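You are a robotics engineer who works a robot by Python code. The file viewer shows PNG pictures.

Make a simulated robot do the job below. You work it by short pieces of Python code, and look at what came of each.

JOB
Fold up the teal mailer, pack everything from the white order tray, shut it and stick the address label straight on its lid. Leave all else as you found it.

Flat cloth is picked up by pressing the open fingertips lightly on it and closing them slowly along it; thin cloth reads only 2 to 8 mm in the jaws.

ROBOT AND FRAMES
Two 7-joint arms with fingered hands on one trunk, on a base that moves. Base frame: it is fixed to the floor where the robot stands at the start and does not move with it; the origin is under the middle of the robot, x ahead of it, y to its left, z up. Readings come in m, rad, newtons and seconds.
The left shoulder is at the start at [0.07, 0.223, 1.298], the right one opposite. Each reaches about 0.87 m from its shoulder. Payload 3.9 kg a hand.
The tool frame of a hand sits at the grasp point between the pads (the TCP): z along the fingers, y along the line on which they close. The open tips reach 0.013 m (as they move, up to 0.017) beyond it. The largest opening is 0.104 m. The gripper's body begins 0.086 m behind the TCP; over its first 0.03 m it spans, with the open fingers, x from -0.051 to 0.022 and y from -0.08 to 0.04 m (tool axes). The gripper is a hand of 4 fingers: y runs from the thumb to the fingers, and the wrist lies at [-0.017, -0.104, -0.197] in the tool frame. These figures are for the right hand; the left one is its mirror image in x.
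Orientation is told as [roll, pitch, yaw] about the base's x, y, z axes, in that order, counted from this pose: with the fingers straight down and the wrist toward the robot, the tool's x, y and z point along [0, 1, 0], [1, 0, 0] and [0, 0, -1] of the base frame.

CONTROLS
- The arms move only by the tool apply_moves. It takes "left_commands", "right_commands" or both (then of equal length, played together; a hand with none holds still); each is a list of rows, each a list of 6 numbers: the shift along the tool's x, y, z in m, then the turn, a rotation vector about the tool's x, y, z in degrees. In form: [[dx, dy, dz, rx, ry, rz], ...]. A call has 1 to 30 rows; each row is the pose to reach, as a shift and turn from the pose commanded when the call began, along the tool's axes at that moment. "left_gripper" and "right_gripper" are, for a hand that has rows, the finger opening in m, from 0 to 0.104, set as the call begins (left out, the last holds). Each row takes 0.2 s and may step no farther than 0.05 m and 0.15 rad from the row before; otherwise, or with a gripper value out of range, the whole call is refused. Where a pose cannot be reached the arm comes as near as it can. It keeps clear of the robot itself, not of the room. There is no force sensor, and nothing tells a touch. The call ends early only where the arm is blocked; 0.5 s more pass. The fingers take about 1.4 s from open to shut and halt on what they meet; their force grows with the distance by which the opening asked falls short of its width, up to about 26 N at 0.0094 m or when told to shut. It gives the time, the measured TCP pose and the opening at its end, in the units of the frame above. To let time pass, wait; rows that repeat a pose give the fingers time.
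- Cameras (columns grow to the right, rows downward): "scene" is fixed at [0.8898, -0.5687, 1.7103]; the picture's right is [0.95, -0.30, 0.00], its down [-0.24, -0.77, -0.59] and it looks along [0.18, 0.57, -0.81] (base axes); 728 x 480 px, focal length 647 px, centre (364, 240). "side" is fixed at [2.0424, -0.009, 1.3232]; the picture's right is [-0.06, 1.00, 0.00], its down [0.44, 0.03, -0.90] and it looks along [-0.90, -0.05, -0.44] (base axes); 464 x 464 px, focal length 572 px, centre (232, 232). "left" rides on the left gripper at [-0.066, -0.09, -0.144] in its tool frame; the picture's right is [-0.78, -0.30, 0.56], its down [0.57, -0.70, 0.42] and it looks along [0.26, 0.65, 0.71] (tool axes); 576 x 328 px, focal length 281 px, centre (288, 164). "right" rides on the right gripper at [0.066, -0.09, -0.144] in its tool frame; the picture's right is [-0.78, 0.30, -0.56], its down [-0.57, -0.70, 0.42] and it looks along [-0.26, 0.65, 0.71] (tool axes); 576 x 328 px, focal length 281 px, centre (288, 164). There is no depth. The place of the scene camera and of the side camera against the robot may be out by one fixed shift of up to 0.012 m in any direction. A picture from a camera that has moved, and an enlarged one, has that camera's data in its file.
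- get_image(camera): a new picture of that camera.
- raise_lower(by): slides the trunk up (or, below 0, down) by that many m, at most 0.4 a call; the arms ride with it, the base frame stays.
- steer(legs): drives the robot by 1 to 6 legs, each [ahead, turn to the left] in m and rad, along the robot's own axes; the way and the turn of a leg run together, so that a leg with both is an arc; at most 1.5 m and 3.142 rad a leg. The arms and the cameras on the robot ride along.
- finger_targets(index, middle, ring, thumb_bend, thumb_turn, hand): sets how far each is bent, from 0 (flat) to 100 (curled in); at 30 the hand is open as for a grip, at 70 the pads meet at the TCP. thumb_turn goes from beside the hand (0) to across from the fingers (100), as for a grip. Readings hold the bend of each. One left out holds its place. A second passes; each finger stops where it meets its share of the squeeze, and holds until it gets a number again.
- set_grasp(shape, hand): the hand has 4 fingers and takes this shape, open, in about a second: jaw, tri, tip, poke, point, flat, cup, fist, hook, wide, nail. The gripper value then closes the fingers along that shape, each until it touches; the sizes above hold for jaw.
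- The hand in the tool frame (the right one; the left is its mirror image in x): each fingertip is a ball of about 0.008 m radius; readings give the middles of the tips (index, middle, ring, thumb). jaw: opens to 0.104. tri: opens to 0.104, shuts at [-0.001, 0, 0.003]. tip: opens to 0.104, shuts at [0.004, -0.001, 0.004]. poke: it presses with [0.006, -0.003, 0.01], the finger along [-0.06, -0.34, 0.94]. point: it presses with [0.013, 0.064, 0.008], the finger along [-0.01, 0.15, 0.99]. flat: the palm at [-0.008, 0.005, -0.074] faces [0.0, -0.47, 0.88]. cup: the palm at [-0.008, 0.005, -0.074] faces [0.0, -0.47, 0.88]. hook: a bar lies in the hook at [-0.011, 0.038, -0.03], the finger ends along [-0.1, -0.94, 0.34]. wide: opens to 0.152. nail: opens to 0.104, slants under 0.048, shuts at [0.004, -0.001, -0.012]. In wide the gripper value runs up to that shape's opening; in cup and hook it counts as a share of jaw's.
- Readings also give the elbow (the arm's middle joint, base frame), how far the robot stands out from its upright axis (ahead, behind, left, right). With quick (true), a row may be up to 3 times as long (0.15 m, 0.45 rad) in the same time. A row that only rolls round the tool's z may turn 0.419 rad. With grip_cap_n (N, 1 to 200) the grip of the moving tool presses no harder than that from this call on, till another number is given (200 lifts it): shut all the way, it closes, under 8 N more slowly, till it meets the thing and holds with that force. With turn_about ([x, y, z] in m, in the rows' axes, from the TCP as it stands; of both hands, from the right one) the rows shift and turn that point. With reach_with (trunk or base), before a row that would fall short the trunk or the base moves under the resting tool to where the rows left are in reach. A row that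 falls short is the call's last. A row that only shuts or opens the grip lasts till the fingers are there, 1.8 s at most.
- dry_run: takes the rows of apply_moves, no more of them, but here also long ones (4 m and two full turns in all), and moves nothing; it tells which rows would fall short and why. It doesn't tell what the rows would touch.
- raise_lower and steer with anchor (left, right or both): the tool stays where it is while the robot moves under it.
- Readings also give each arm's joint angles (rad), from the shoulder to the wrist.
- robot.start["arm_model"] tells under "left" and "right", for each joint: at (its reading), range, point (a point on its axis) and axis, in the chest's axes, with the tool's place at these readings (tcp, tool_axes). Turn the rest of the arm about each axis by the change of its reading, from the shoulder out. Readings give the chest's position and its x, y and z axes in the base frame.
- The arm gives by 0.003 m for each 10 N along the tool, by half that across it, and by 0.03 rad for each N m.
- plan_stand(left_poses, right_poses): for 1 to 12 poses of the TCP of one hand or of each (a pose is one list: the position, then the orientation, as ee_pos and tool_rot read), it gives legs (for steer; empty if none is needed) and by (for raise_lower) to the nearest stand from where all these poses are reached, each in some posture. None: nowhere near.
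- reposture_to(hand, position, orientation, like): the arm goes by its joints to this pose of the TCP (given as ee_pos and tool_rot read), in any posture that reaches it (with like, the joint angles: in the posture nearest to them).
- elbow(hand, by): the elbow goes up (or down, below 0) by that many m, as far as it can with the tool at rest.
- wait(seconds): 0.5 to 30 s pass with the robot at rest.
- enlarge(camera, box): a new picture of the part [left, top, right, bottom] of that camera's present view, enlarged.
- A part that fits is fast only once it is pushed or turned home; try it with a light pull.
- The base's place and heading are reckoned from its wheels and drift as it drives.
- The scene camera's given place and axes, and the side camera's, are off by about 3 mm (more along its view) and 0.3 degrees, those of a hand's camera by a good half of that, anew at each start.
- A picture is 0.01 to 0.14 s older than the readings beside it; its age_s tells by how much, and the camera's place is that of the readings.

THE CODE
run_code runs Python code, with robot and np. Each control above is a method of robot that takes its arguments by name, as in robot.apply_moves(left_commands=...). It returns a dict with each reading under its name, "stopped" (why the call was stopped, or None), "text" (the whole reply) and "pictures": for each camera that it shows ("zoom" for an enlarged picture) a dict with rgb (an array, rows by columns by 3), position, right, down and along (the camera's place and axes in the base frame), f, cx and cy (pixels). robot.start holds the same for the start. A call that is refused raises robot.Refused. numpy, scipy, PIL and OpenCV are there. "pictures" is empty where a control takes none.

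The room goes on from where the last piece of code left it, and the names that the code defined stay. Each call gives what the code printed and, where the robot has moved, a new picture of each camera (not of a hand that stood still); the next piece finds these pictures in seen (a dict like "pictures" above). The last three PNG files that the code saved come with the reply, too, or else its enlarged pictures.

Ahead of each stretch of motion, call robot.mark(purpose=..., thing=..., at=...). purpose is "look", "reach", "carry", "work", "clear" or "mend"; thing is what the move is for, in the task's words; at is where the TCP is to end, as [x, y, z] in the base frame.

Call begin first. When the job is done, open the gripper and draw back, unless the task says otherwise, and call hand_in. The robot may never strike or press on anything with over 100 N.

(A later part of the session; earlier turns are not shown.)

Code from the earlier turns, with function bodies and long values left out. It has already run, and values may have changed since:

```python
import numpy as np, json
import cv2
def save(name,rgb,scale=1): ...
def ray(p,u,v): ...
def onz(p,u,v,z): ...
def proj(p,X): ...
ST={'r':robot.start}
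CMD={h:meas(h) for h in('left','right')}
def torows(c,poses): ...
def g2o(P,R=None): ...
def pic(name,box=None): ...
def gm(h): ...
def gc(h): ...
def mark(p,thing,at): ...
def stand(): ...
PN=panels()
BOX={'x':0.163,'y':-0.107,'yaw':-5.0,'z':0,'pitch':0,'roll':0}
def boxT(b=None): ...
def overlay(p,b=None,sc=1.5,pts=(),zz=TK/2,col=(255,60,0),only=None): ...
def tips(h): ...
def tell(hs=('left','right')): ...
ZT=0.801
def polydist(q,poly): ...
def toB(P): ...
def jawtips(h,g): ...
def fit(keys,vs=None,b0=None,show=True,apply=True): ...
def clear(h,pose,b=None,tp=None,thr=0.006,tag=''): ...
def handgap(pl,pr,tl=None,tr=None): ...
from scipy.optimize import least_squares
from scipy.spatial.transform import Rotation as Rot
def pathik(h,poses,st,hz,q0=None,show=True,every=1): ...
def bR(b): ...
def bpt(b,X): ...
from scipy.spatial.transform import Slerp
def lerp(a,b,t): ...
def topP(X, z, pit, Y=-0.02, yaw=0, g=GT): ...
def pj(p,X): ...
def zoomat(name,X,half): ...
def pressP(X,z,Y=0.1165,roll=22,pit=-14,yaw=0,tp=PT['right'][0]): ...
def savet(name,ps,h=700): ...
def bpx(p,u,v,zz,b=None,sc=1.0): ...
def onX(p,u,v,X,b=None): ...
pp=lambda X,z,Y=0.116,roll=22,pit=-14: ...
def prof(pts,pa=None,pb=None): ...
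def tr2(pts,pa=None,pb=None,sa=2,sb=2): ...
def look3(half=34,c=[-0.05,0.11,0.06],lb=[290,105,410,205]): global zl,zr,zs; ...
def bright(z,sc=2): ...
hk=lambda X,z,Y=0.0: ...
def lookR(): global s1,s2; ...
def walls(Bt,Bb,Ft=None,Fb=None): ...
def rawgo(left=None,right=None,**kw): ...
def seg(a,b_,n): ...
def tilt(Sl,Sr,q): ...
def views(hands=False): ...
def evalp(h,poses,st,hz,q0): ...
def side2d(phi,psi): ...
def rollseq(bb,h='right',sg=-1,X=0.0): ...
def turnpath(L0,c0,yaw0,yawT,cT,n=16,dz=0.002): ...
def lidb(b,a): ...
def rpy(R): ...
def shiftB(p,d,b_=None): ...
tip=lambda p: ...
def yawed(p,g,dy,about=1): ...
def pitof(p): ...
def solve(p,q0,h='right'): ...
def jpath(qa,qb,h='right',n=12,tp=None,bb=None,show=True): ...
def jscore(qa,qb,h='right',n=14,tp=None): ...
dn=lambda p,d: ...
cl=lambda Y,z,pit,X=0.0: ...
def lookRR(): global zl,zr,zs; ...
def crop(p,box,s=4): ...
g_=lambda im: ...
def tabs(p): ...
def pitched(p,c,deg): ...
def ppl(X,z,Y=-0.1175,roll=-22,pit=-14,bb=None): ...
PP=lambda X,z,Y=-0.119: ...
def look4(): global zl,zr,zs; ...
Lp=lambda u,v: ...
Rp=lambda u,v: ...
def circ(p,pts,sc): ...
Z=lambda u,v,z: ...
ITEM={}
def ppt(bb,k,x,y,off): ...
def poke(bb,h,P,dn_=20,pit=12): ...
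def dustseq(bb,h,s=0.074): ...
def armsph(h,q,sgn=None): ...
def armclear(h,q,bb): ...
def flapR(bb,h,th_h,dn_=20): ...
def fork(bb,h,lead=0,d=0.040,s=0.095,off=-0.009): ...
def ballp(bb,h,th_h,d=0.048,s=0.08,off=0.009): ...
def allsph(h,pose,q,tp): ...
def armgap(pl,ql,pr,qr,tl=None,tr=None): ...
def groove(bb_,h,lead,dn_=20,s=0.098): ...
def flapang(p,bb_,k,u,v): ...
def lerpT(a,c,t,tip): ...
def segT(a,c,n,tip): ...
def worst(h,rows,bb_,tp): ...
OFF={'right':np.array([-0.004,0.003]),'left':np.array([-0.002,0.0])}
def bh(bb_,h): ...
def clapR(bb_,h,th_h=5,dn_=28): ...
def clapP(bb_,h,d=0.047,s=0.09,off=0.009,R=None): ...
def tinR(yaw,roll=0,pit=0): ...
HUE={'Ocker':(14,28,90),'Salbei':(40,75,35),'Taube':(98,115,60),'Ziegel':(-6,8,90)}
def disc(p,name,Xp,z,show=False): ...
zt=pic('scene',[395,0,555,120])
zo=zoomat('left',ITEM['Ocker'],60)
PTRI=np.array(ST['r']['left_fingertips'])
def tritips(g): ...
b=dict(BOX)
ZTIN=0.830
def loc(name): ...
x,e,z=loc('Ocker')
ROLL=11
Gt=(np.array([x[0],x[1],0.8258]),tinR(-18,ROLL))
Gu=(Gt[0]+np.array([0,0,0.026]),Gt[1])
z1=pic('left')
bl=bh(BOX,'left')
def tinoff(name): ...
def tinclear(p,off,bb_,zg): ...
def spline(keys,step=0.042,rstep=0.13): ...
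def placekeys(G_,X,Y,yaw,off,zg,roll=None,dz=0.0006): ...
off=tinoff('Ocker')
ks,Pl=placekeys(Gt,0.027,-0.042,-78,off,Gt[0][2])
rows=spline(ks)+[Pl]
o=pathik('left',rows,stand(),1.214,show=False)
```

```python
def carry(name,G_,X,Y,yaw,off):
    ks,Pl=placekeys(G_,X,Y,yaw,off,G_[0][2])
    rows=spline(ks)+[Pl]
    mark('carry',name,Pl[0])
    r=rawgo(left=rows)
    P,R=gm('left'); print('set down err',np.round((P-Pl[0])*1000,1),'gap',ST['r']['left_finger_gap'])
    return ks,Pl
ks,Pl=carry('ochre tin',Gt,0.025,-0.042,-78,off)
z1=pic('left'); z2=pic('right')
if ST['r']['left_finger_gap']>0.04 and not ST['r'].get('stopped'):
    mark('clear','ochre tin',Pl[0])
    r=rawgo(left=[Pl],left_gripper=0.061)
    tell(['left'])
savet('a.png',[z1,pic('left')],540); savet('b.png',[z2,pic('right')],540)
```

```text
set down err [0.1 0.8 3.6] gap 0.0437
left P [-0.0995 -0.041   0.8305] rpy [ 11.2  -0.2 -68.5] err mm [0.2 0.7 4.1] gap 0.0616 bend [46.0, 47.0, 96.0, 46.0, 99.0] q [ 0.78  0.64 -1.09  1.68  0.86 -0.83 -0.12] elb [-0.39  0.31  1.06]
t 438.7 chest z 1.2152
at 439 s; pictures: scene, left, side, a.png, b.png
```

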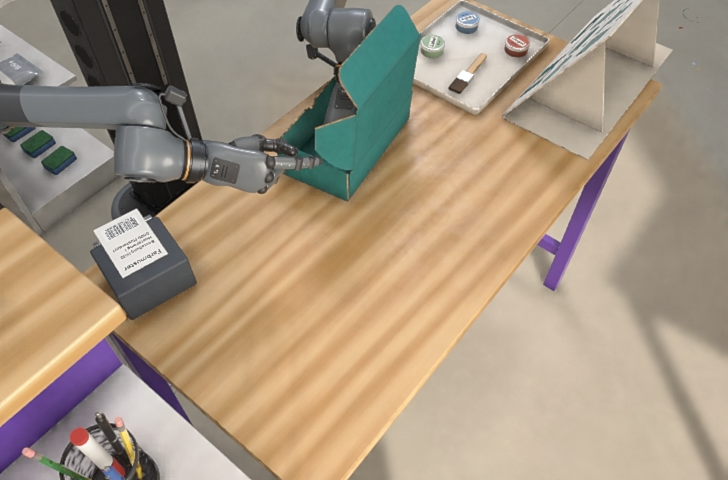

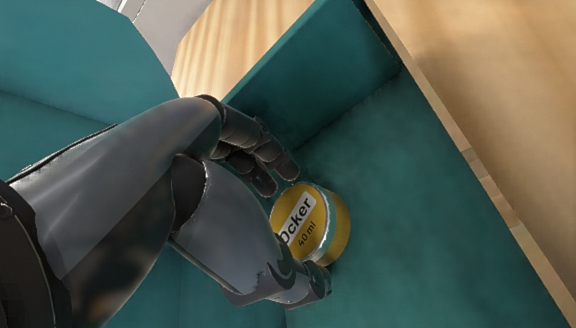

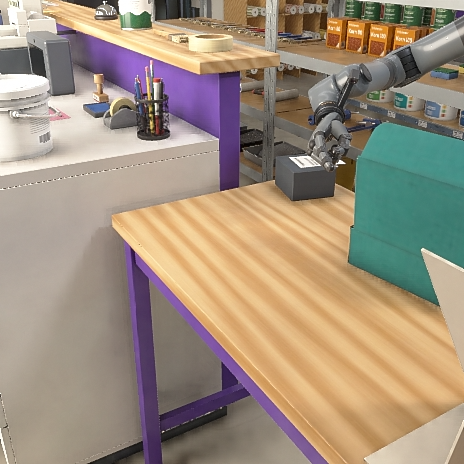

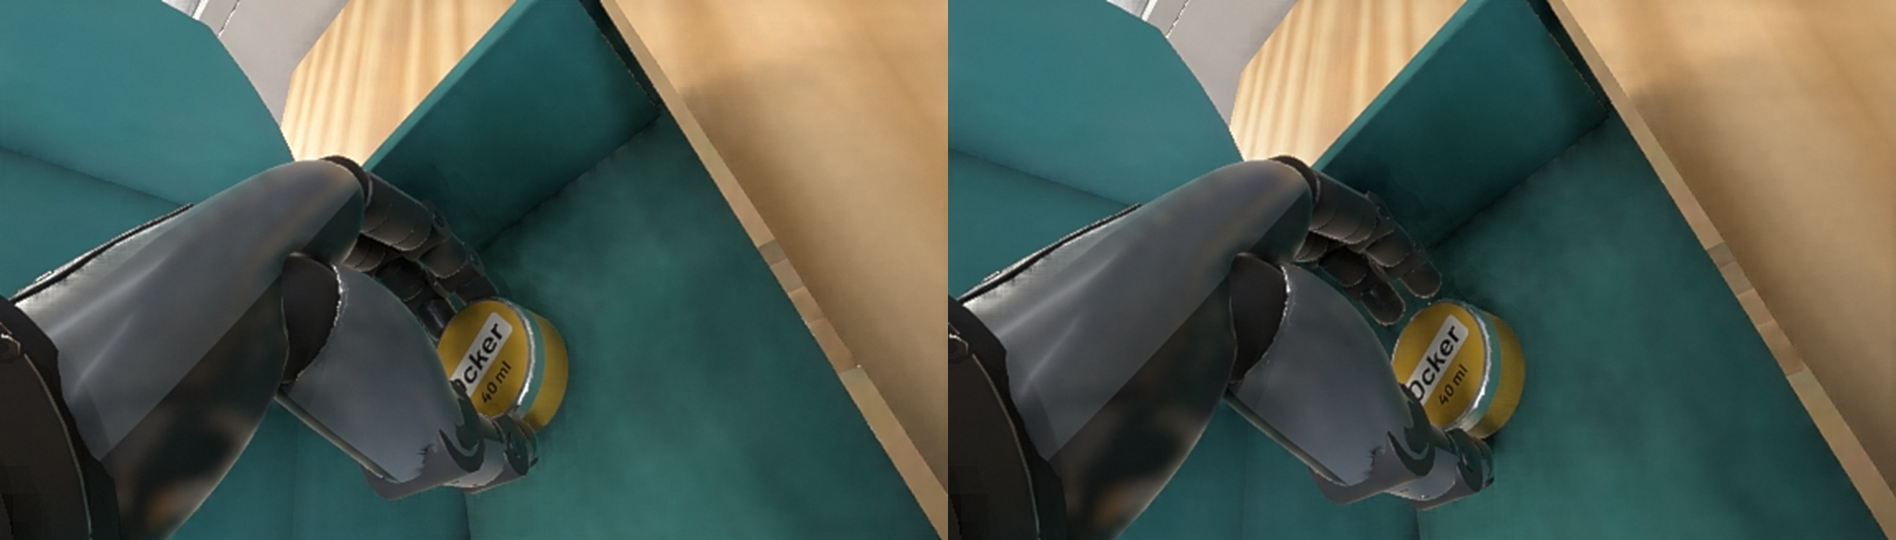

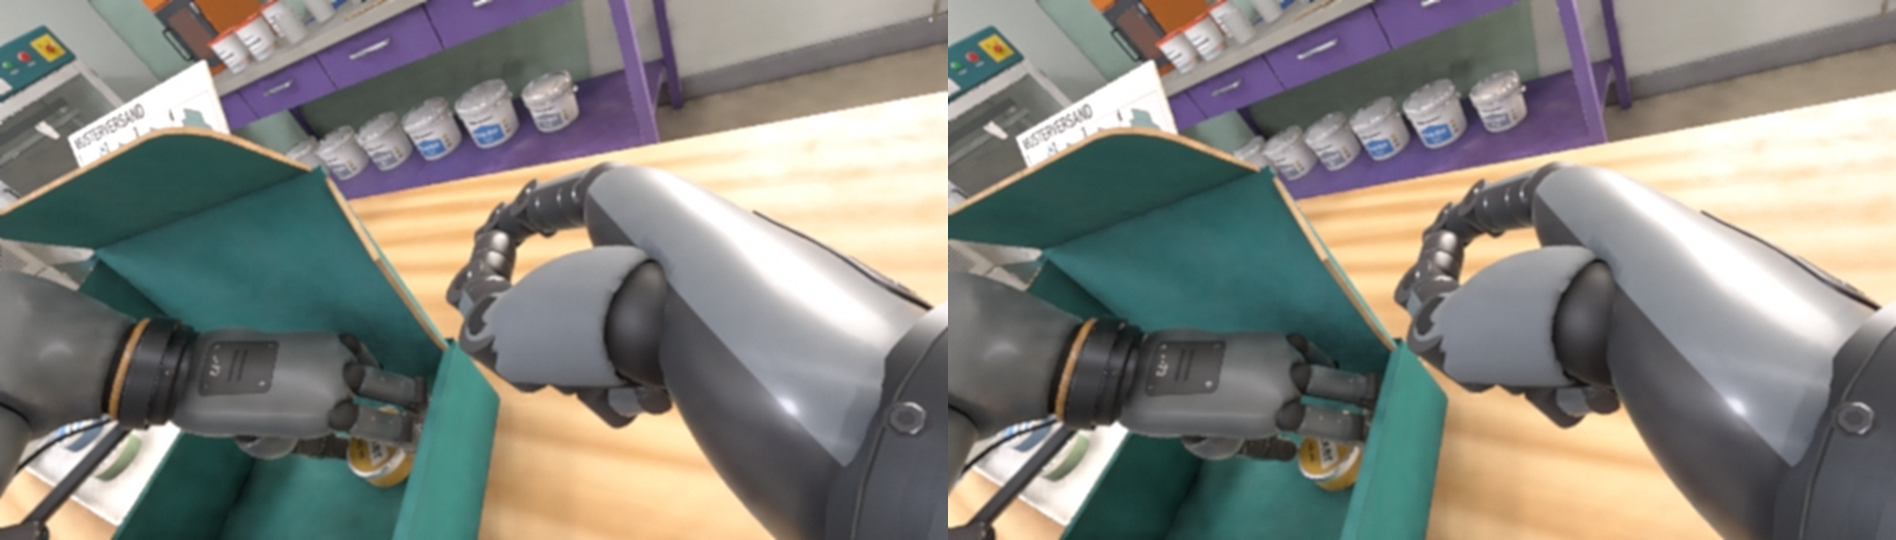

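```python
ITEM['Salbei']=np.array([-0.166,0.334,ZTIN]); ITEM['Taube']=np.array([-0.1544,0.455,ZTIN])
zt=pic('scene',[395,0,555,120])
for k in ('Salbei','Taube','Ziegel'):
    x,e=disc(zt,k,ITEM[k],ZTIN); print(k,np.round(x,4),round(e,5))
    if e<0.0004 and abs(x[2]-0.0232)<0.001: ITEM[k]=np.array([x[0],x[1],ZTIN])
def tohover(name,label,ks,Pl,yaw,zh=0.885,g=0.064,extra=None):
    Hv=(np.array([ITEM[name][0]-0.004,ITEM[name][1],zh]),tinR(yaw,ROLL))
    via=(ks[2][0],lerp(Pl,Hv,0.35)[1]); pre=(Hv[0]+np.array([-0.012,-0.02,0.022]),Hv[1])
    keys=[gc('left'),(Pl[0]+np.array([0,0,0.03]),Pl[1]),ks[4],ks[3],via]+(extra or [])+[pre,Hv]
    rows=spline(keys)
    w_=worst('left',rows[2:],bl,None); o=pathik('left',rows,stand(),1.214,show=False); ac=min((armclear('left',q,bl)[2] for q,e,m in o[2:]))
    print('min clear',min(w_),ac,'ik',round(max(e for q,e,m in o),4))
    if min(w_)[0]<0.008 or ac<0.004: print('NOT MOVED'); return None
    mark('reach',label,[*Hv[0][:2],0.822]); r=rawgo(left=rows,left_gripper=g); return Hv
Hv=tohover('Salbei','green tin',ks,Pl,-60)
if Hv is not None:
    tell(['left']); x,e,z=loc('Salbei'); savet('a.png',[circ(z,[(np.r_[x[:2],ZTIN],x[2],(255,0,255))],1.5),pic('right')],500)
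    fit(['x','y','yaw','lid'],show=False)
```

```text
Salbei [-0.1515  0.3389  0.008 ] 0.00221
Taube [-0.1547  0.4548  0.023 ] 0.00023
Ziegel [-0.0225  0.4524  0.0231] 0.00014
min clear (0.029, 'tuck') 0.046 ik 0.0
left P [-0.1661  0.3353  0.8838] rpy [ 10.8  -0.6 -60.3] err mm [ 3.9  1.3 -1.2] gap 0.0648 bend [45.0, 45.0, 95.0, 45.0, 99.0] q [ 0.28  1.59 -0.61  1.93  1.88 -0.63 -0.93] elb [-0.56  0.47  1.22]
t 442.0 chest z 1.2141
Salbei hand cam [-0.1723  0.3359  0.0232] 0.00025
fit {'x': -0.1307, 'y': -0.0032, 'yaw': 9.5572, 'lid': -2.0217} cost 1414 -> 1356
at 442 s; pictures: scene, left, side, a.png
```

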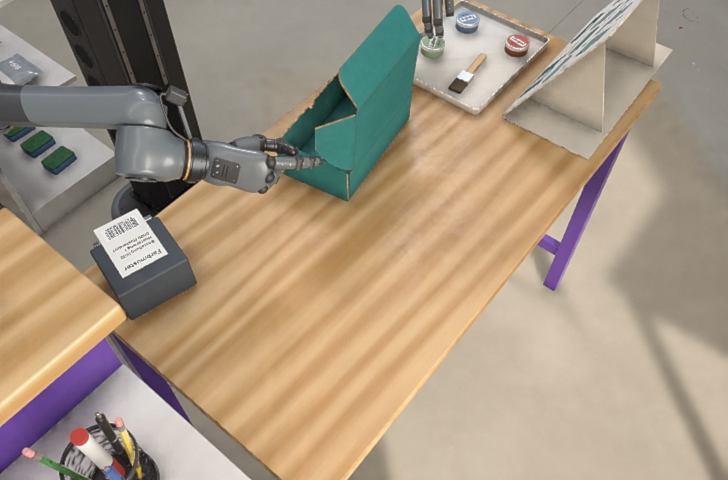

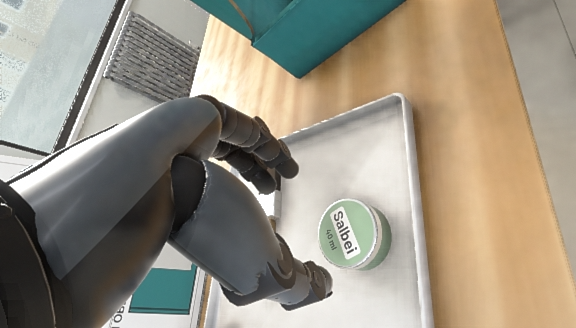

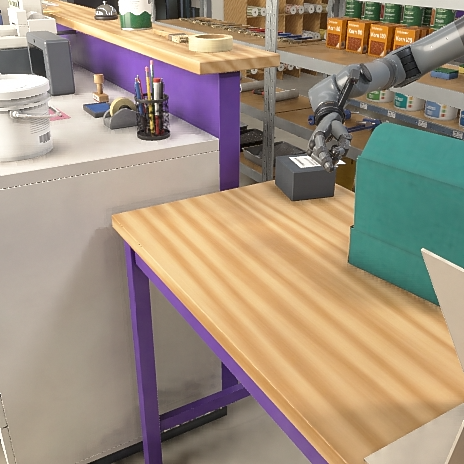

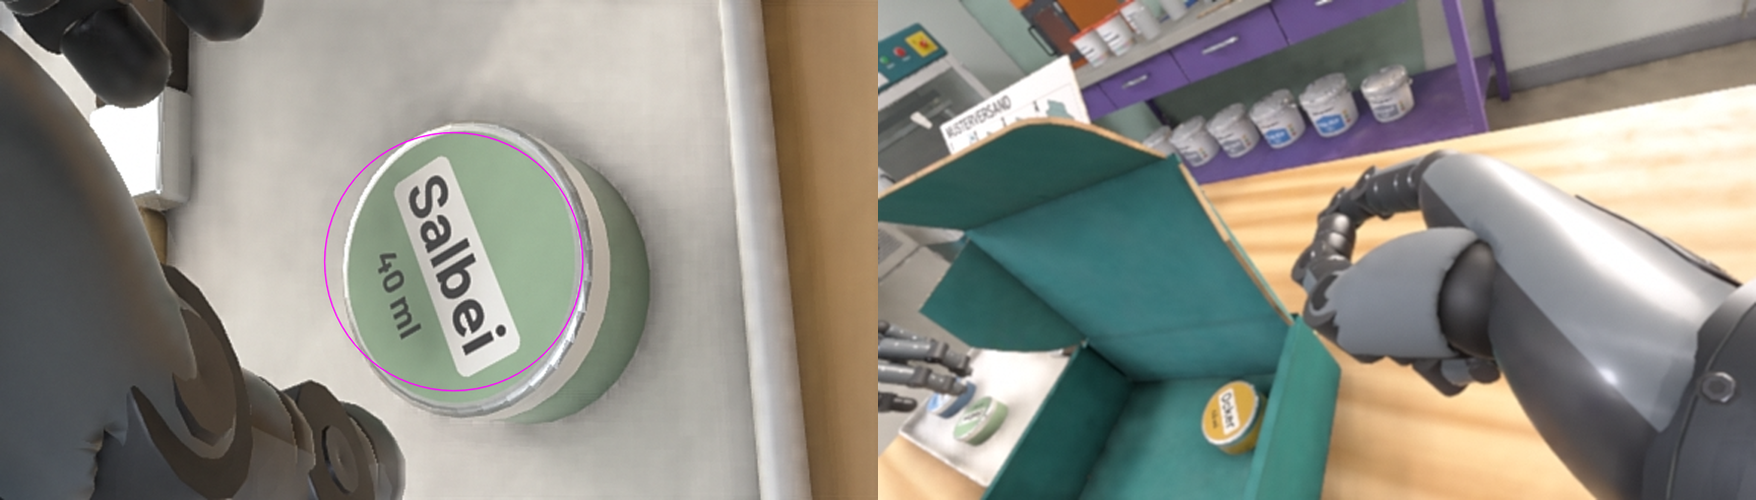

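```python
c=np.array(onz(z,467*576/877,268*576/877,ZTIN)); print(np.round(c,4))
def grab(label,c,yaw,zg=0.8235):
    P,R=gm('left'); err=(P-gc('left')[0])*0.6; err[2]=0
    G_=(np.array([c[0],c[1],zg])-err,tinR(yaw,ROLL)); Gu=(G_[0]+np.array([0,0,0.028]),G_[1])
    r=rawgo(left=seg(gc('left'),Gu,2)+seg(Gu,G_,2))
    P,R=gm('left'); print('at',np.round(P,4),'off mm',np.round((P-np.r_[c[:2],zg])*1000,1))
    r=rawgo(left=[G_],left_gripper=0.0,grip_cap_n=12)
    P,R=gm('left'); t=tips('left'); print('gap',ST['r']['left_finger_gap'],np.round(t[[0,1,3]],4).tolist())
    cc=least_squares(lambda x:np.linalg.norm(t[[0,1,3],:2]-x[:2],axis=1)-x[2],[*P[:2],0.032]).x
    return G_,R.T@(np.r_[(cc[:2]+c[:2])/2,P[2]]-P),P[2]
Gt,off,zg=grab('green tin',c,-60); print(np.round(off,4))
ks,Pl=placekeys(Gt,0.024,0.043,-72,off,zg,dz=-0.002)
rows=spline(ks)+[Pl]
o=pathik('left',rows,stand(),1.214,show=False)
for p,(q,e,m) in zip(rows,o): print(np.round(toB(p[0]),3),worst('left',[p],bl,None),tinclear(p,off,bl,zg),armclear('left',q,bl))
r=robot.dry_run(left_commands=torows(CMD['left'],[g2o(*p) for p in rows])); print(r['text'].split('\n')[0])
```

```text
[-0.1752  0.3371  0.83  ]
at [-0.1735  0.3378  0.8227] off mm [ 1.7  0.7 -0.8]
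gap 0.0453 [[-0.1665, 0.3073, 0.8173], [-0.1488, 0.3169, 0.821], [-0.1891, 0.3667, 0.8192]]
[ 0.0002 -0.0004  0.    ]
[0.009 0.343 0.065] [(0.018, 'tray')] (0.178, 'dL') ('tray', 0, 0.182)
[0.005 0.34  0.085] [(0.037, 'tray')] (0.169, 'dL') ('tray', 0, 0.202)
[-0.007  0.318  0.097] [(0.05, 'tray')] (0.146, 'dL') ('tray', 0, 0.215)
[-0.023  0.281  0.107] [(0.06, 'tray')] (0.113, 'dL') ('dL', 1, 0.217)
[-0.041  0.238  0.114] [(0.046, 'dL')] (0.082, 'dL') ('dL', 0, 0.199)
[-0.055  0.194  0.118] [(0.045, 'dL')] (0.049, 'oL') ('dL', 0, 0.18)
[-0.063  0.158  0.119] [(0.027, 'sL')] (0.023, 'sL') ('dL', 0, 0.167)
[-0.052  0.119  0.119] [(0.035, 'sL')] (0.02, 'sL') ('dL', 0, 0.143)
[-0.029  0.077  0.118] [(0.029, 'sL')] (0.022, 'sL') ('tuck', 0, 0.104)
[-0.006  0.046  0.117] [(0.041, 'tuck')] (0.042, 'iL') ('tuck', 0, 0.072)
[0.006 0.039 0.11 ] [(0.028, 'lid')] (0.038, 'lid') ('tuck', 0, 0.056)
[0.012 0.043 0.067] [(0.019, 'lid')] (0.029, 'B') ('tuck', 0, 0.044)
[0.02  0.043 0.031] [(0.009, 'B')] (0.019, 'B') ('dL', 0, 0.023)
[0.02  0.043 0.019] [(0.003, 'base')] (0.019, 'B') ('dL', 0, 0.018)
every row is in reach
at 445 s; pictures: scene, left, side
```

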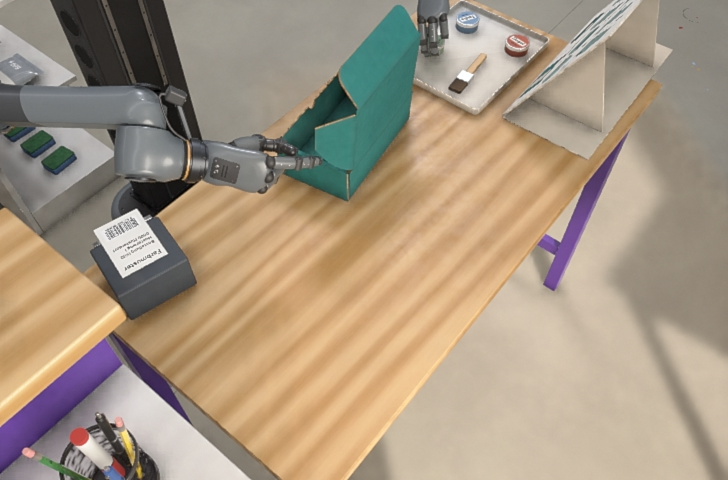

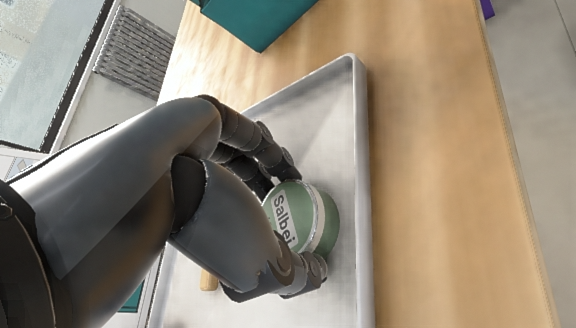

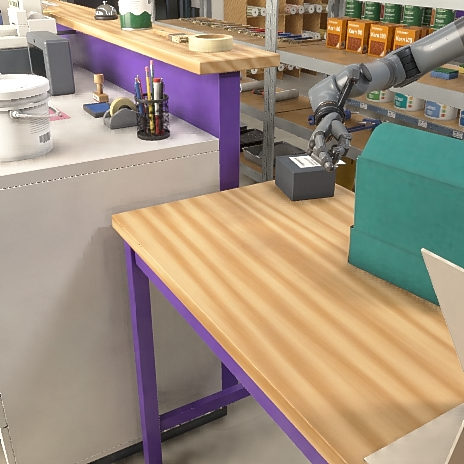

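```python
def place(label,G_,X,Y,yaw,off,zg,dz=-0.002):
    ks,Pl=placekeys(G_,X,Y,yaw,off,zg,dz=dz); rows=spline(ks)+[Pl]
    mark('carry',label,Pl[0]); r=rawgo(left=rows)
    P,R=gm('left'); print('set down err',np.round((P-Pl[0])*1000,1),'z',round(P[2],4),'gap',ST['r']['left_finger_gap'])
    if r.get('stopped') or ST['r']['left_finger_gap']<0.04 or P[2]-zg>0.006: return ks,Pl,False
    mark('clear',label,Pl[0]); r=rawgo(left=[Pl],left_gripper=0.061)
    return ks,Pl,True
ks,Pl,ok=place('green tin',Gt,0.026,0.043,-72,off,zg)
z1=pic('left')
if ok:
    Hv=tohover('Taube','blue tin',ks,Pl,-45)
    if Hv is not None:
        tell(['left']); x,e,z=loc('Taube'); savet('a.png',[circ(z,[(np.r_[x[:2],ZTIN],x[2],(255,0,255))],1.5),pic('right')],500)
        fit(['x','y','yaw','lid'],show=False)
save('b.png',z1['rgb'],1.5)
```

```text
set down err [3.1 0.2 1.7] z 0.822 gap 0.0439
min clear (0.026, 'sL') 0.066 ik 0.0
left P [-0.1553  0.4569  0.8854] rpy [ 10.9  -0.3 -45.2] err mm [3.4 2.  0.4] gap 0.0628 bend [46.0, 45.0, 95.0, 46.0, 100.0] q [ 0.26  1.63 -0.6   1.66  2.05 -0.63 -1.  ] elb [-0.56  0.47  1.22]
t 453.4 chest z 1.2124
Taube hand cam [-0.1608  0.4551  0.0234] 7e-05
fit {'x': -0.1307, 'y': -0.0032, 'yaw': 9.5573, 'lid': -2.0231} cost 1351 -> 1350
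at 453 s; pictures: scene, left, side, a.png, b.png
```

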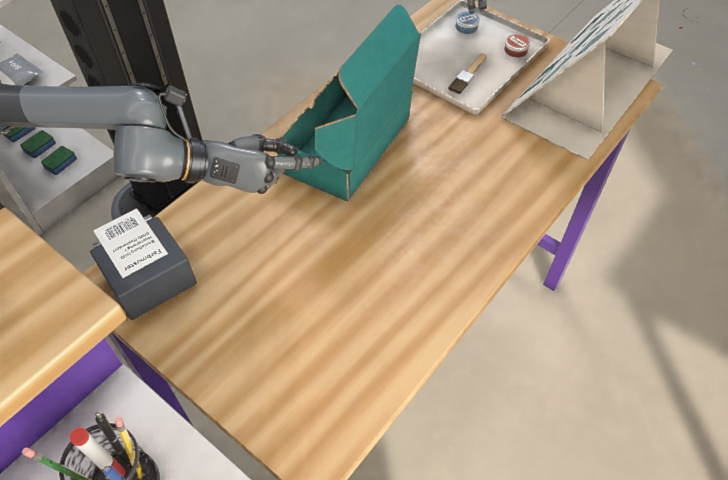

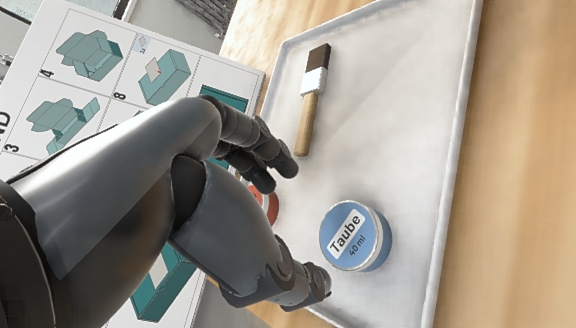

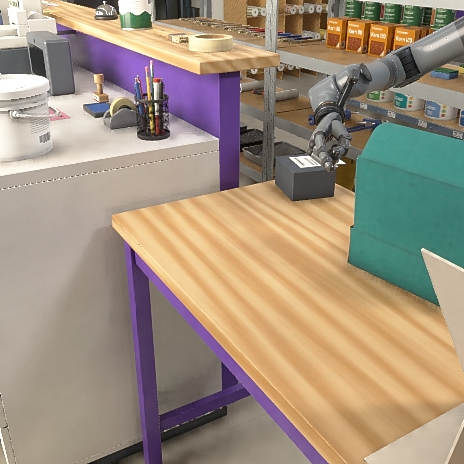

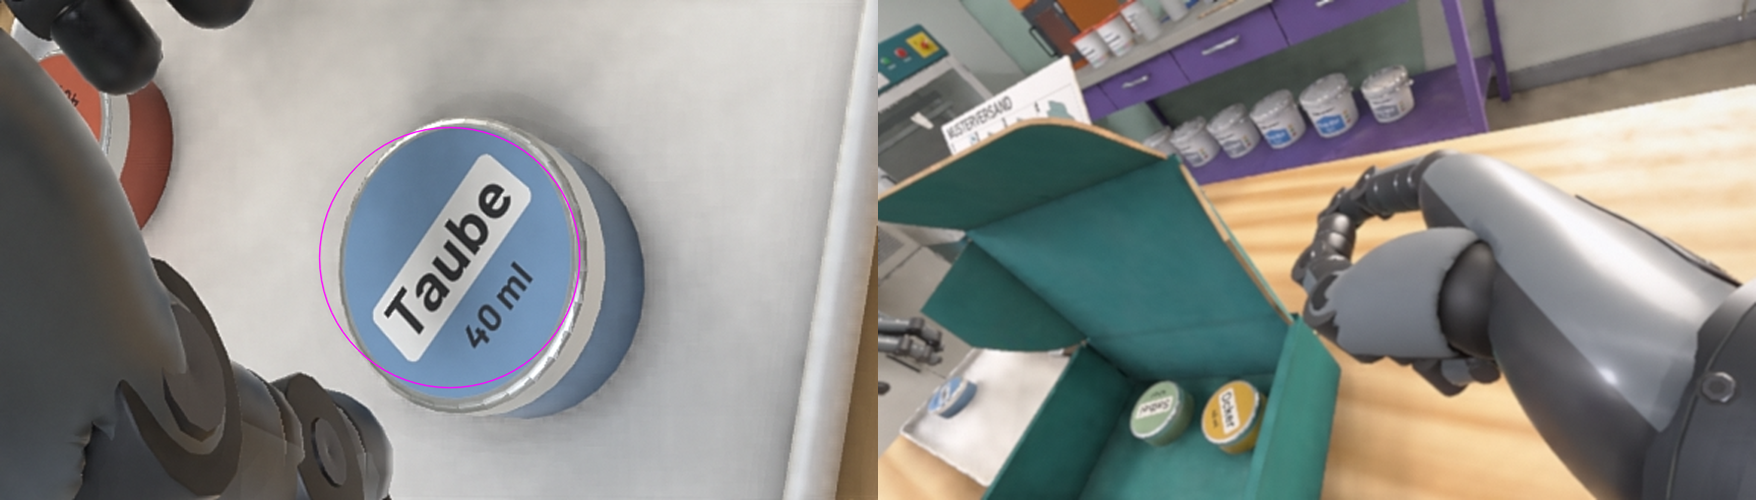

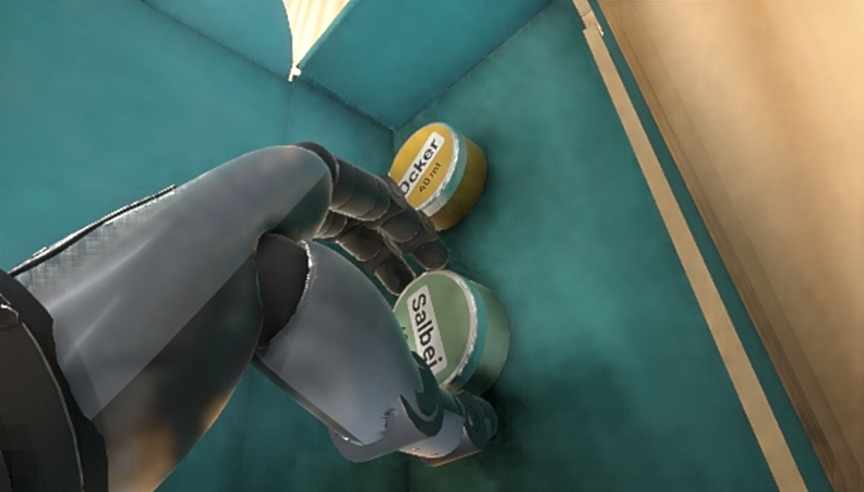

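```python
def toBb(P,bb_): return bR(bb_).T@(np.array(P)-bpt(bb_,[0,0,0]))
zr=zoomat('right',bpt(BOX,[0.025,0,0.03]),70); br=bh(BOX,'right')
for k,Y in (('Ocker',-0.042),('Salbei',0.043)):
    try: x_,e_=disc(zr,k,bpt(br,[0.025,Y,0.029]),ZTIN); print(k,np.round(toBb(np.r_[x_[:2],ZTIN],br),4),round(x_[2],4),round(e_,5))
    except Exception as ex: print(k,ex)
x_,e_=disc(z1,'Ocker',bpt(bl,[0.025,-0.042,0.029]),ZTIN); print('left cam Ocker',np.round(toBb(np.r_[x_[:2],ZTIN],bl),4),round(x_[2],4),round(e_,5))
save('a.png',overlay(z1,bl,sc=2))
Gt,off,zg=grab('blue tin',x[:2],-45); print(np.round(off,4))
```

```text
Ocker [ 0.0239 -0.0472  0.029 ] 0.0231 0.00014
Salbei [0.0256 0.0379 0.029 ] 0.022 0.00033
left cam Ocker [ 0.0238 -0.0386  0.029 ] 0.0224 0.00076
at [-0.1577  0.4548  0.8228] off mm [ 3.  -0.2 -0.7]
gap 0.0444 [[-0.1436, 0.4276, 0.817], [-0.1287, 0.4422, 0.8209], [-0.1785, 0.4786, 0.8198]]
[-0.0002 -0.0014 -0.    ]
at 457 s; pictures: scene, left, side, a.png
```

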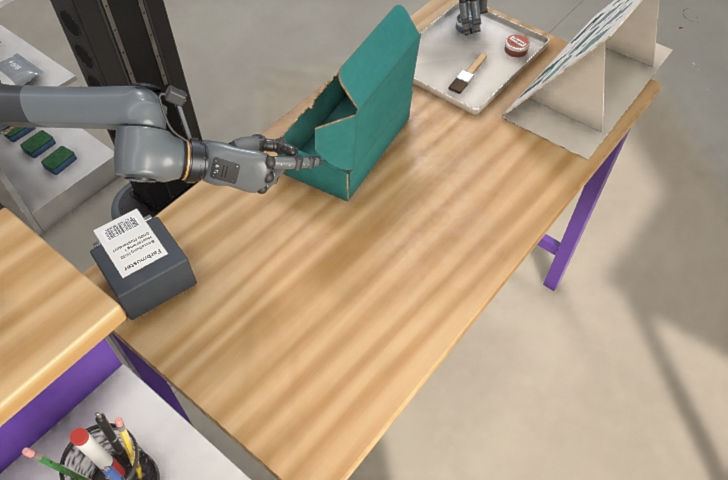

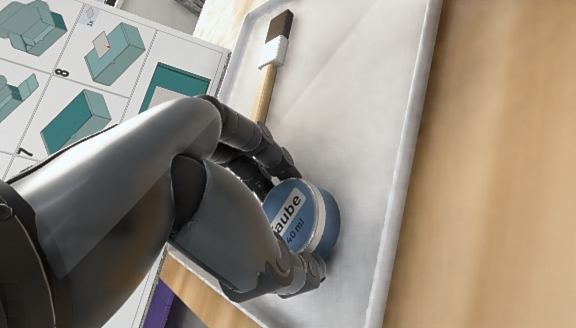

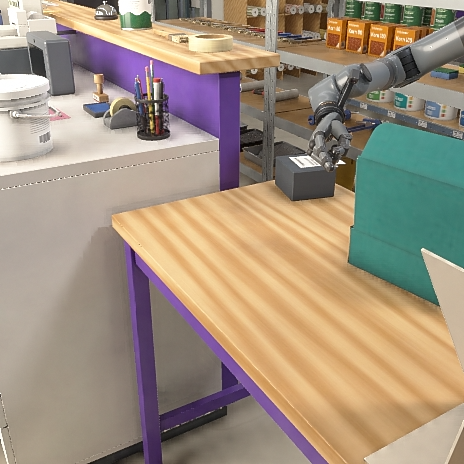

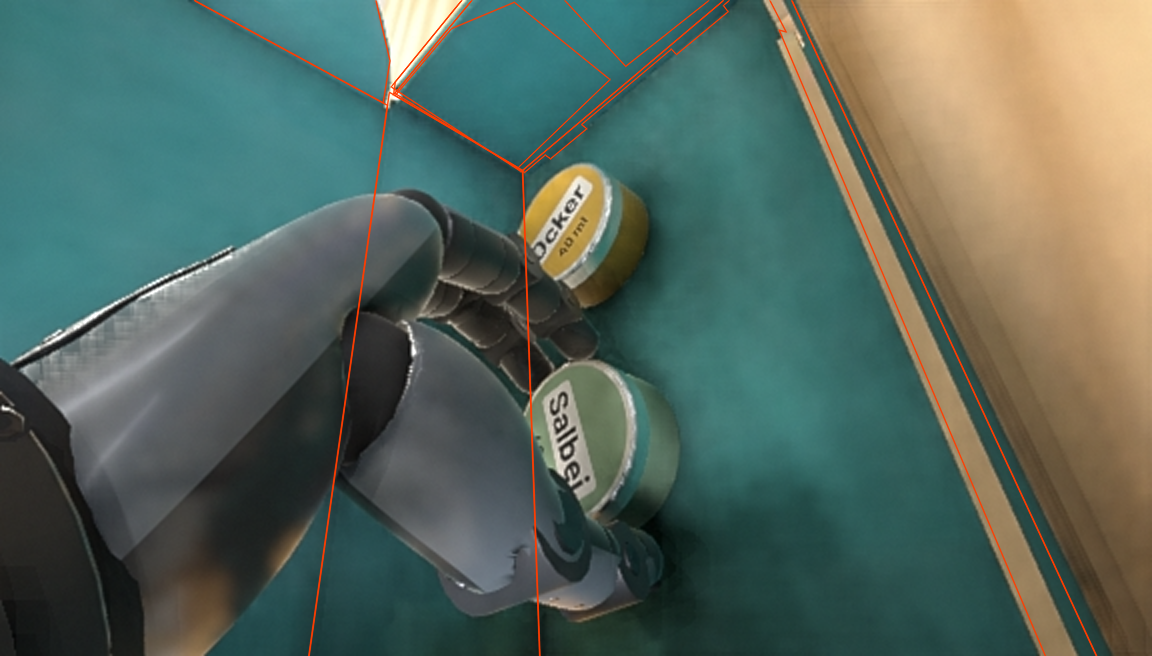

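```python
ks,Pl=placekeys(Gt,-0.034,-0.044,-85,off,zg,dz=-0.002); rows=spline(ks)+[Pl]
print(worst('left',rows[-6:],bl,tritips(0.061)),[tinclear(p,off,bl,zg) for p in rows[-6:]])
r=robot.dry_run(left_commands=torows(CMD['left'],[g2o(*p) for p in rows])); t_=r['text'].split('\n')[0]; print(t_)
if t_.startswith('every') and min(worst('left',rows[:-1],bl,tritips(0.061)))[0]>0.005:
    ks,Pl,ok=place('blue tin',Gt,-0.034,-0.044,-85,off,zg)
    z1=pic('left')
    if ok:
        Hv=tohover('Ziegel','red tin',ks,Pl,-58)
        if Hv is not None:
            tell(['left']); x,e,z=loc('Ziegel'); savet('a.png',[circ(z,[(np.r_[x[:2],ZTIN],x[2],(255,0,255))],1.5),pic('right')],500)
            fit(['x','y','yaw','lid'],show=False)
    save('b.png',z1['rgb'],1.5)
```

```text
[(0.036, 'F'), (0.039, 'F'), (0.031, 'iR'), (0.01, 'iR'), (0.004, 'iR'), (-0.001, 'base')] [(0.022, 'F'), (0.023, 'F'), (0.019, 'F'), (0.011, 'F'), (0.009, 'F'), (0.009, 'F')]
every row is in reach
at 457 s; pictures: scene, side
```

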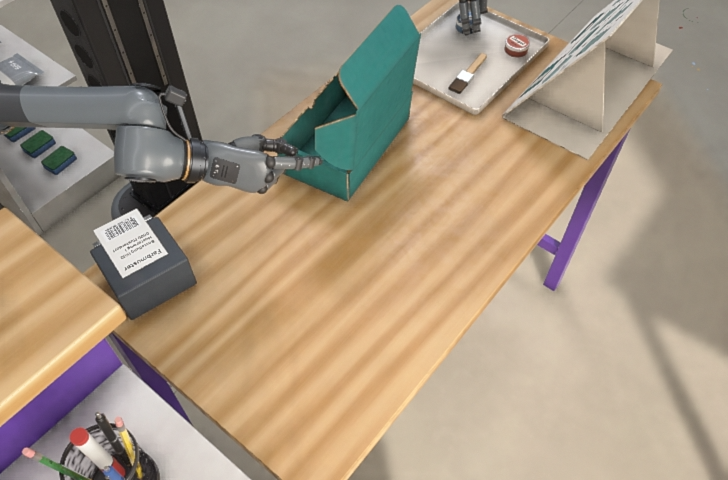

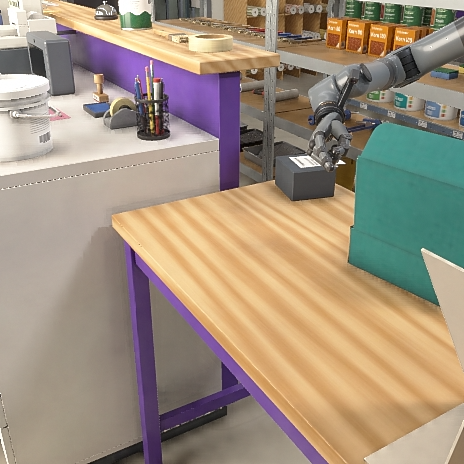

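```python
def tritips(g):
    t=jawtips('left',g); t[2]=PTRI[2]; return t
ks,Pl,ok=place('blue tin',Gt,-0.034,-0.040,-85,off,zg)
z1=pic('left')
if ok:
    Hv=tohover('Ziegel','red tin',ks,Pl,-58)
    if Hv is not None:
        tell(['left']); x,e,z=loc('Ziegel'); savet('a.png',[circ(z,[(np.r_[x[:2],ZTIN],x[2],(255,0,255))],1.5),pic('right')],500)
        fit(['x','y','yaw','lid'],show=False)
save('b.png',z1['rgb'],1.5)
```

```text
set down err [0.4 0.8 0.8] z 0.8216 gap 0.0432
min clear (0.027, 'sL') 0.072 ik 0.0
left P [-0.0229  0.4529  0.8832] rpy [ 10.9  -0.3 -58.4] err mm [ 3.6  0.5 -1.8] gap 0.0648 bend [45.0, 46.0, 95.0, 45.0, 100.0] q [ 0.82  1.02 -0.61  0.81  1.8  -1.15 -1.41] elb [-0.42  0.39  1.14]
t 467.2 chest z 1.2174
Ziegel hand cam [-0.0291  0.4537  0.0235] 7e-05
fit {'x': -0.1307, 'y': -0.0032, 'yaw': 9.5573, 'lid': -2.0231} cost 1399 -> 1399
at 467 s; pictures: scene, left, side, a.png, b.png
```

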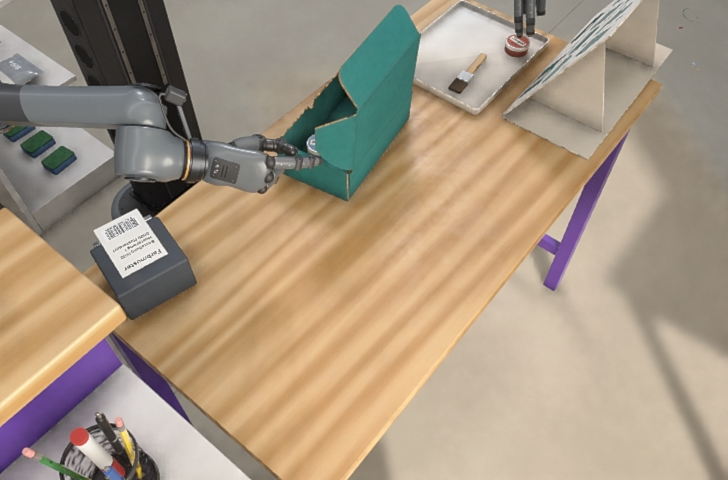

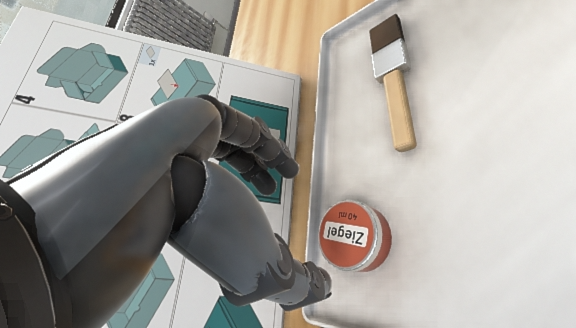

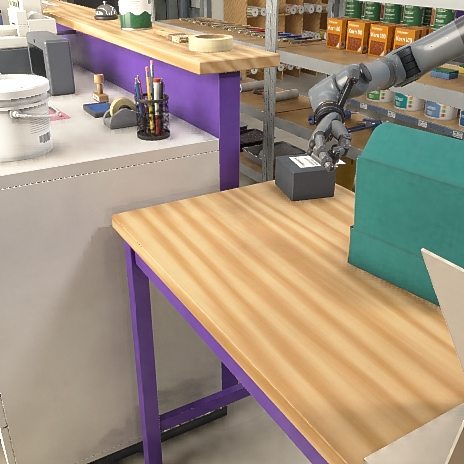

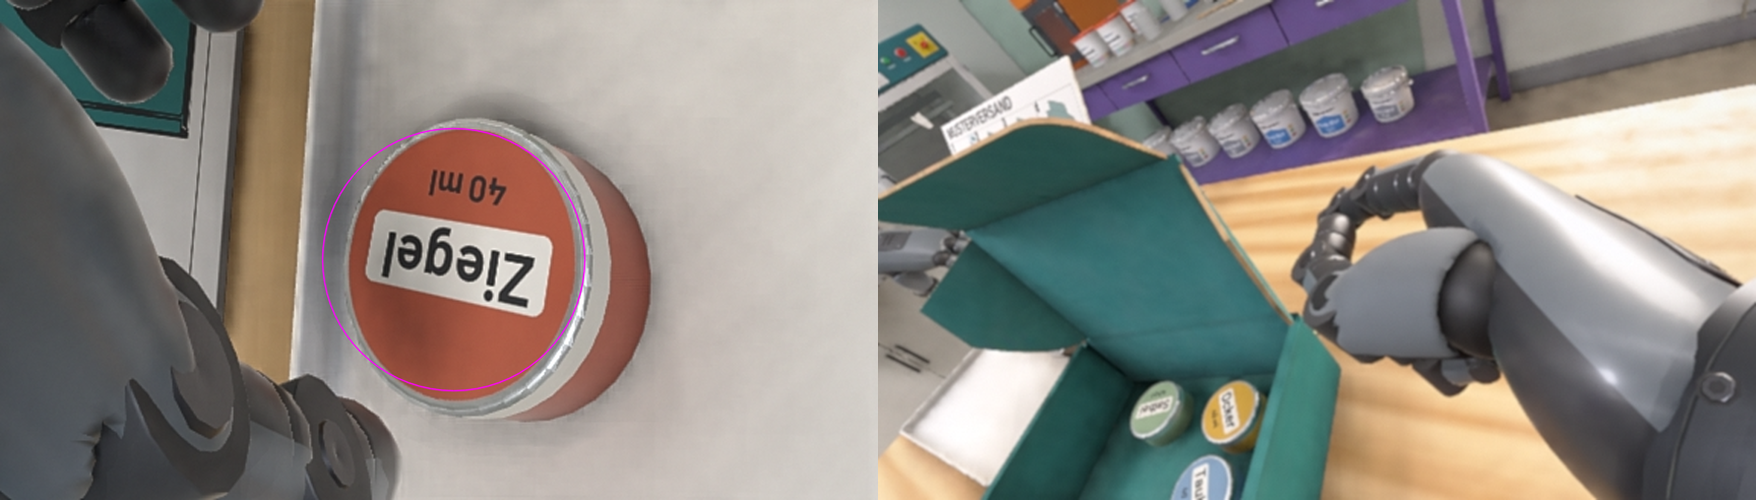

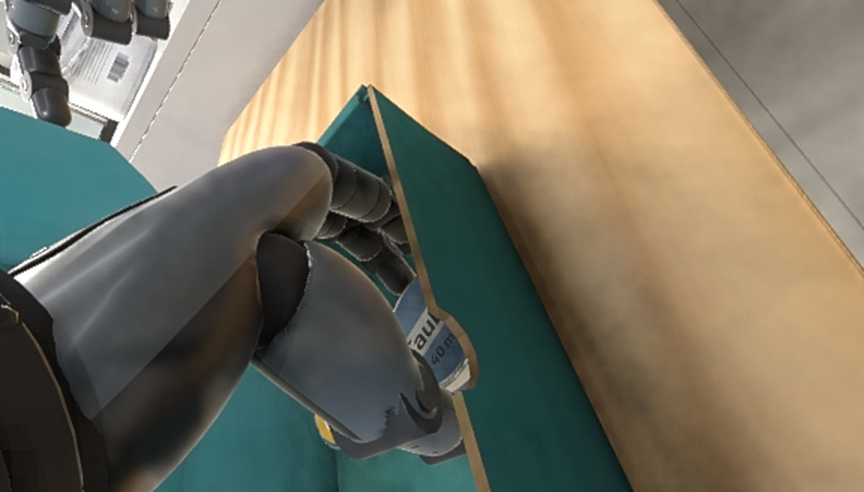

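```python
zb=pic('left',[330,0,470,170]); save('a.png',zb['rgb'],2)
yw=None
for y_ in (-64,-58):
    p=(np.array([x[0]-0.002,x[1],0.8235]),tinR(y_,ROLL))
    t_=robot.dry_run(left_commands=torows(CMD['left'],[g2o(*p)]))['text'].split('\n')[0]; print(y_,t_)
    if t_.startswith('every'): yw=y_; break
if yw is not None:
    Gt,off,zg=grab('red tin',x[:2],yw); print(np.round(off,4))
    ks,Pl=placekeys(Gt,-0.033,0.046,-85,off,zg,dz=-0.002); rows=spline(ks)+[Pl]
    print(worst('left',rows,bl,tritips(0.061)),[tinclear(p,off,bl,zg) for p in rows[-8:]])
    print(robot.dry_run(left_commands=torows(CMD['left'],[g2o(*p) for p in rows]))['text'].split('\n')[0])
```

```text
-64 left hand would fall short: row 1 (row 1: the arm is stretched; short by 0.015 m and 0.017 rad; the last pose is in reach with the trunk moved by -0.05 m; with reach_with the robot looks for a place from which the rows are in reach)
-58 every row is in reach
at [-0.0264  0.4537  0.821 ] off mm [ 2.6 -0.  -2.5]
gap 0.0457 [[-0.0179, 0.4237, 0.8153], [-0.0021, 0.4355, 0.8186], [-0.0446, 0.4838, 0.8183]]
[-0.0018 -0.0014 -0.0003]
[(0.019, 'tray'), (0.035, 'tray'), (0.043, 'tray'), (0.05, 'tray'), (0.055, 'tray'), (0.06, 'tray'), (0.064, 'tray'), (0.064, 'dL'), (0.039, 'dL'), (0.044, 'dL'), (0.028, 'sL'), (0.03, 'sL'), (0.028, 'sL'), (0.034, 'sL'), (0.036, 'iL'), (0.012, 'iL'), (0.004, 'iL'), (0.002, 'base')] [(0.032, 'oL'), (0.02, 'sL'), (0.02, 'sL'), (0.023, 'F'), (0.02, 'F'), (0.012, 'F'), (0.01, 'F'), (0.01, 'F')]
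every row is in reach
at 470 s; pictures: scene, left, side, a.png
```

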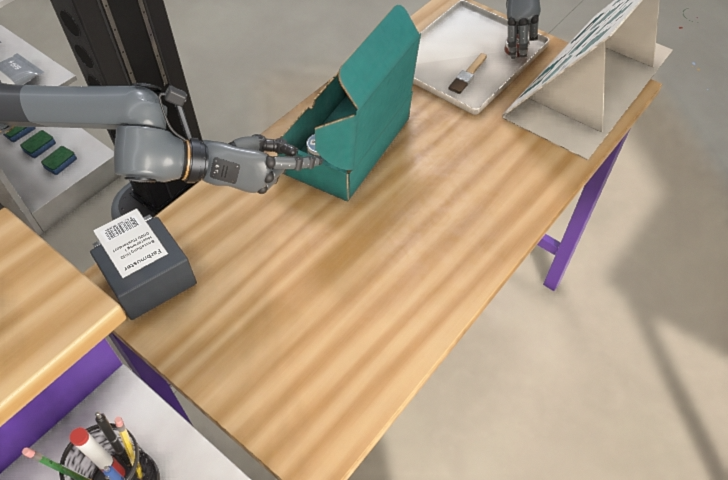

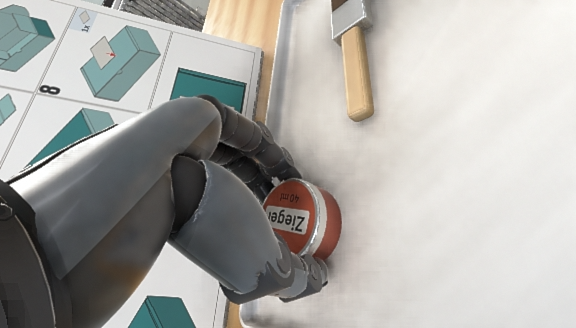

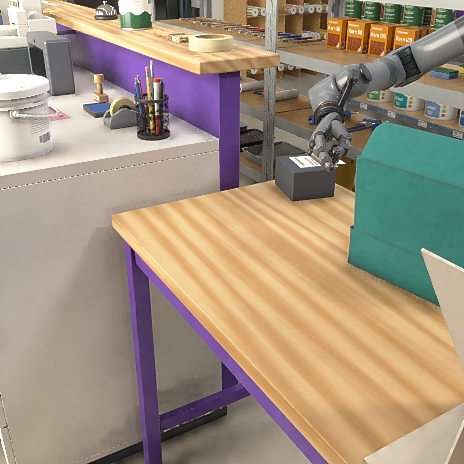

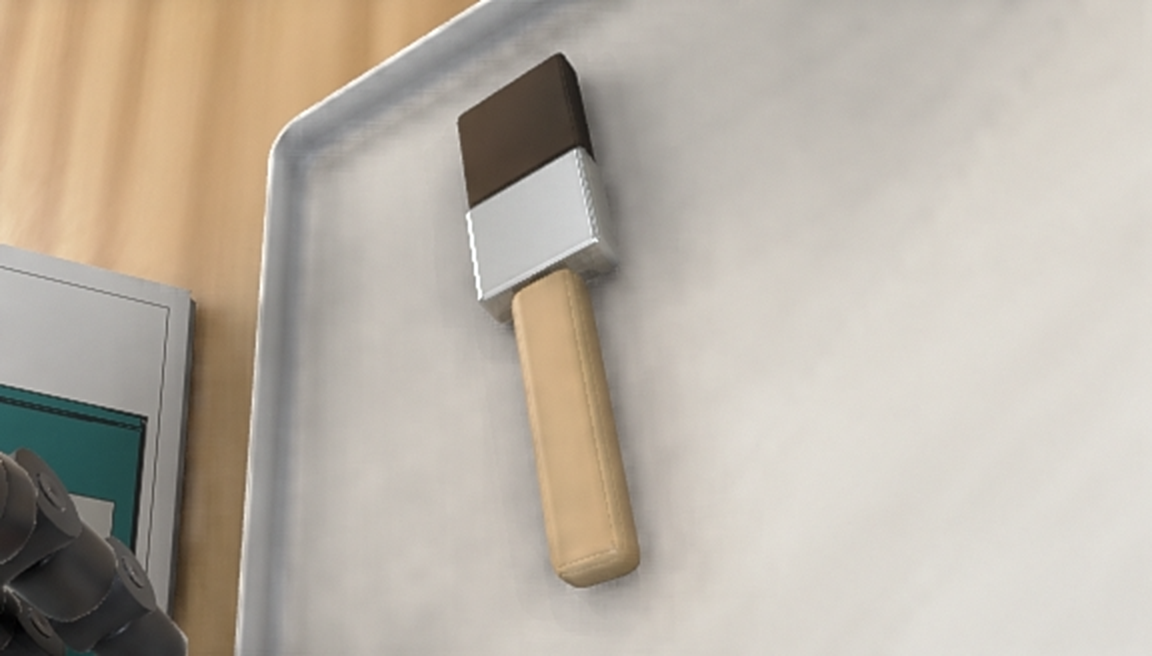

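```python
ks,Pl,ok=place('red tin',Gt,-0.033,0.043,-85,off,zg)
Zb=lambda u,v,z: np.array(onz(zb,u/2,v/2,z))
Pb=Zb(615,270,0.8045); o,d=ray(zb,597/2,238/2); t=((Pb[:2]-o[:2])@d[:2])/(d[:2]@d[:2]); zF=(o+t*d)[2]; print('ferrule top',zF,np.round(Pb,4),np.round(o+t*d,4))
for zz in (zF,0.818):
    F_=[Zb(u,v,zz) for u,v in ((468,208),(578,148),(597,238),(480,302))]; print(np.round(F_,4).tolist())
    print('bristle',np.round([Zb(458,120,zz-0.001),Zb(558,55,zz-0.001)],4).tolist(),'handle end',np.round(Zb(585,562,zz-0.003),4),'root',np.round(Zb(542,285,zz-0.002),4))
savet('a.png',[pic('left'),pic('right')],500)
```

```text
set down err [ 1.2 -0.5  1.4] z 0.8202 gap 0.0423
ferrule top 0.8162630089834362 [-0.0755  0.3116  0.8045] [-0.0765  0.3112  0.8163]
[[-0.0462, 0.2859, 0.8163], [-0.0736, 0.2842, 0.8163], [-0.0765, 0.3112, 0.8163], [-0.0488, 0.315, 0.8163]]
bristle [[-0.0432, 0.2552, 0.8153], [-0.0698, 0.2522, 0.8153]] handle end [-0.0688  0.3854  0.8133] root [-0.0629  0.3157  0.8143]
[[-0.0471, 0.2877, 0.818], [-0.0743, 0.2859, 0.818], [-0.0771, 0.3127, 0.818], [-0.0497, 0.3164, 0.818]]
bristle [[-0.0442, 0.2572, 0.817], [-0.0705, 0.2542, 0.817]] handle end [-0.0695  0.3863  0.815 ] root [-0.0637  0.3172  0.816 ]
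at 476 s; pictures: scene, left, side, a.png
```

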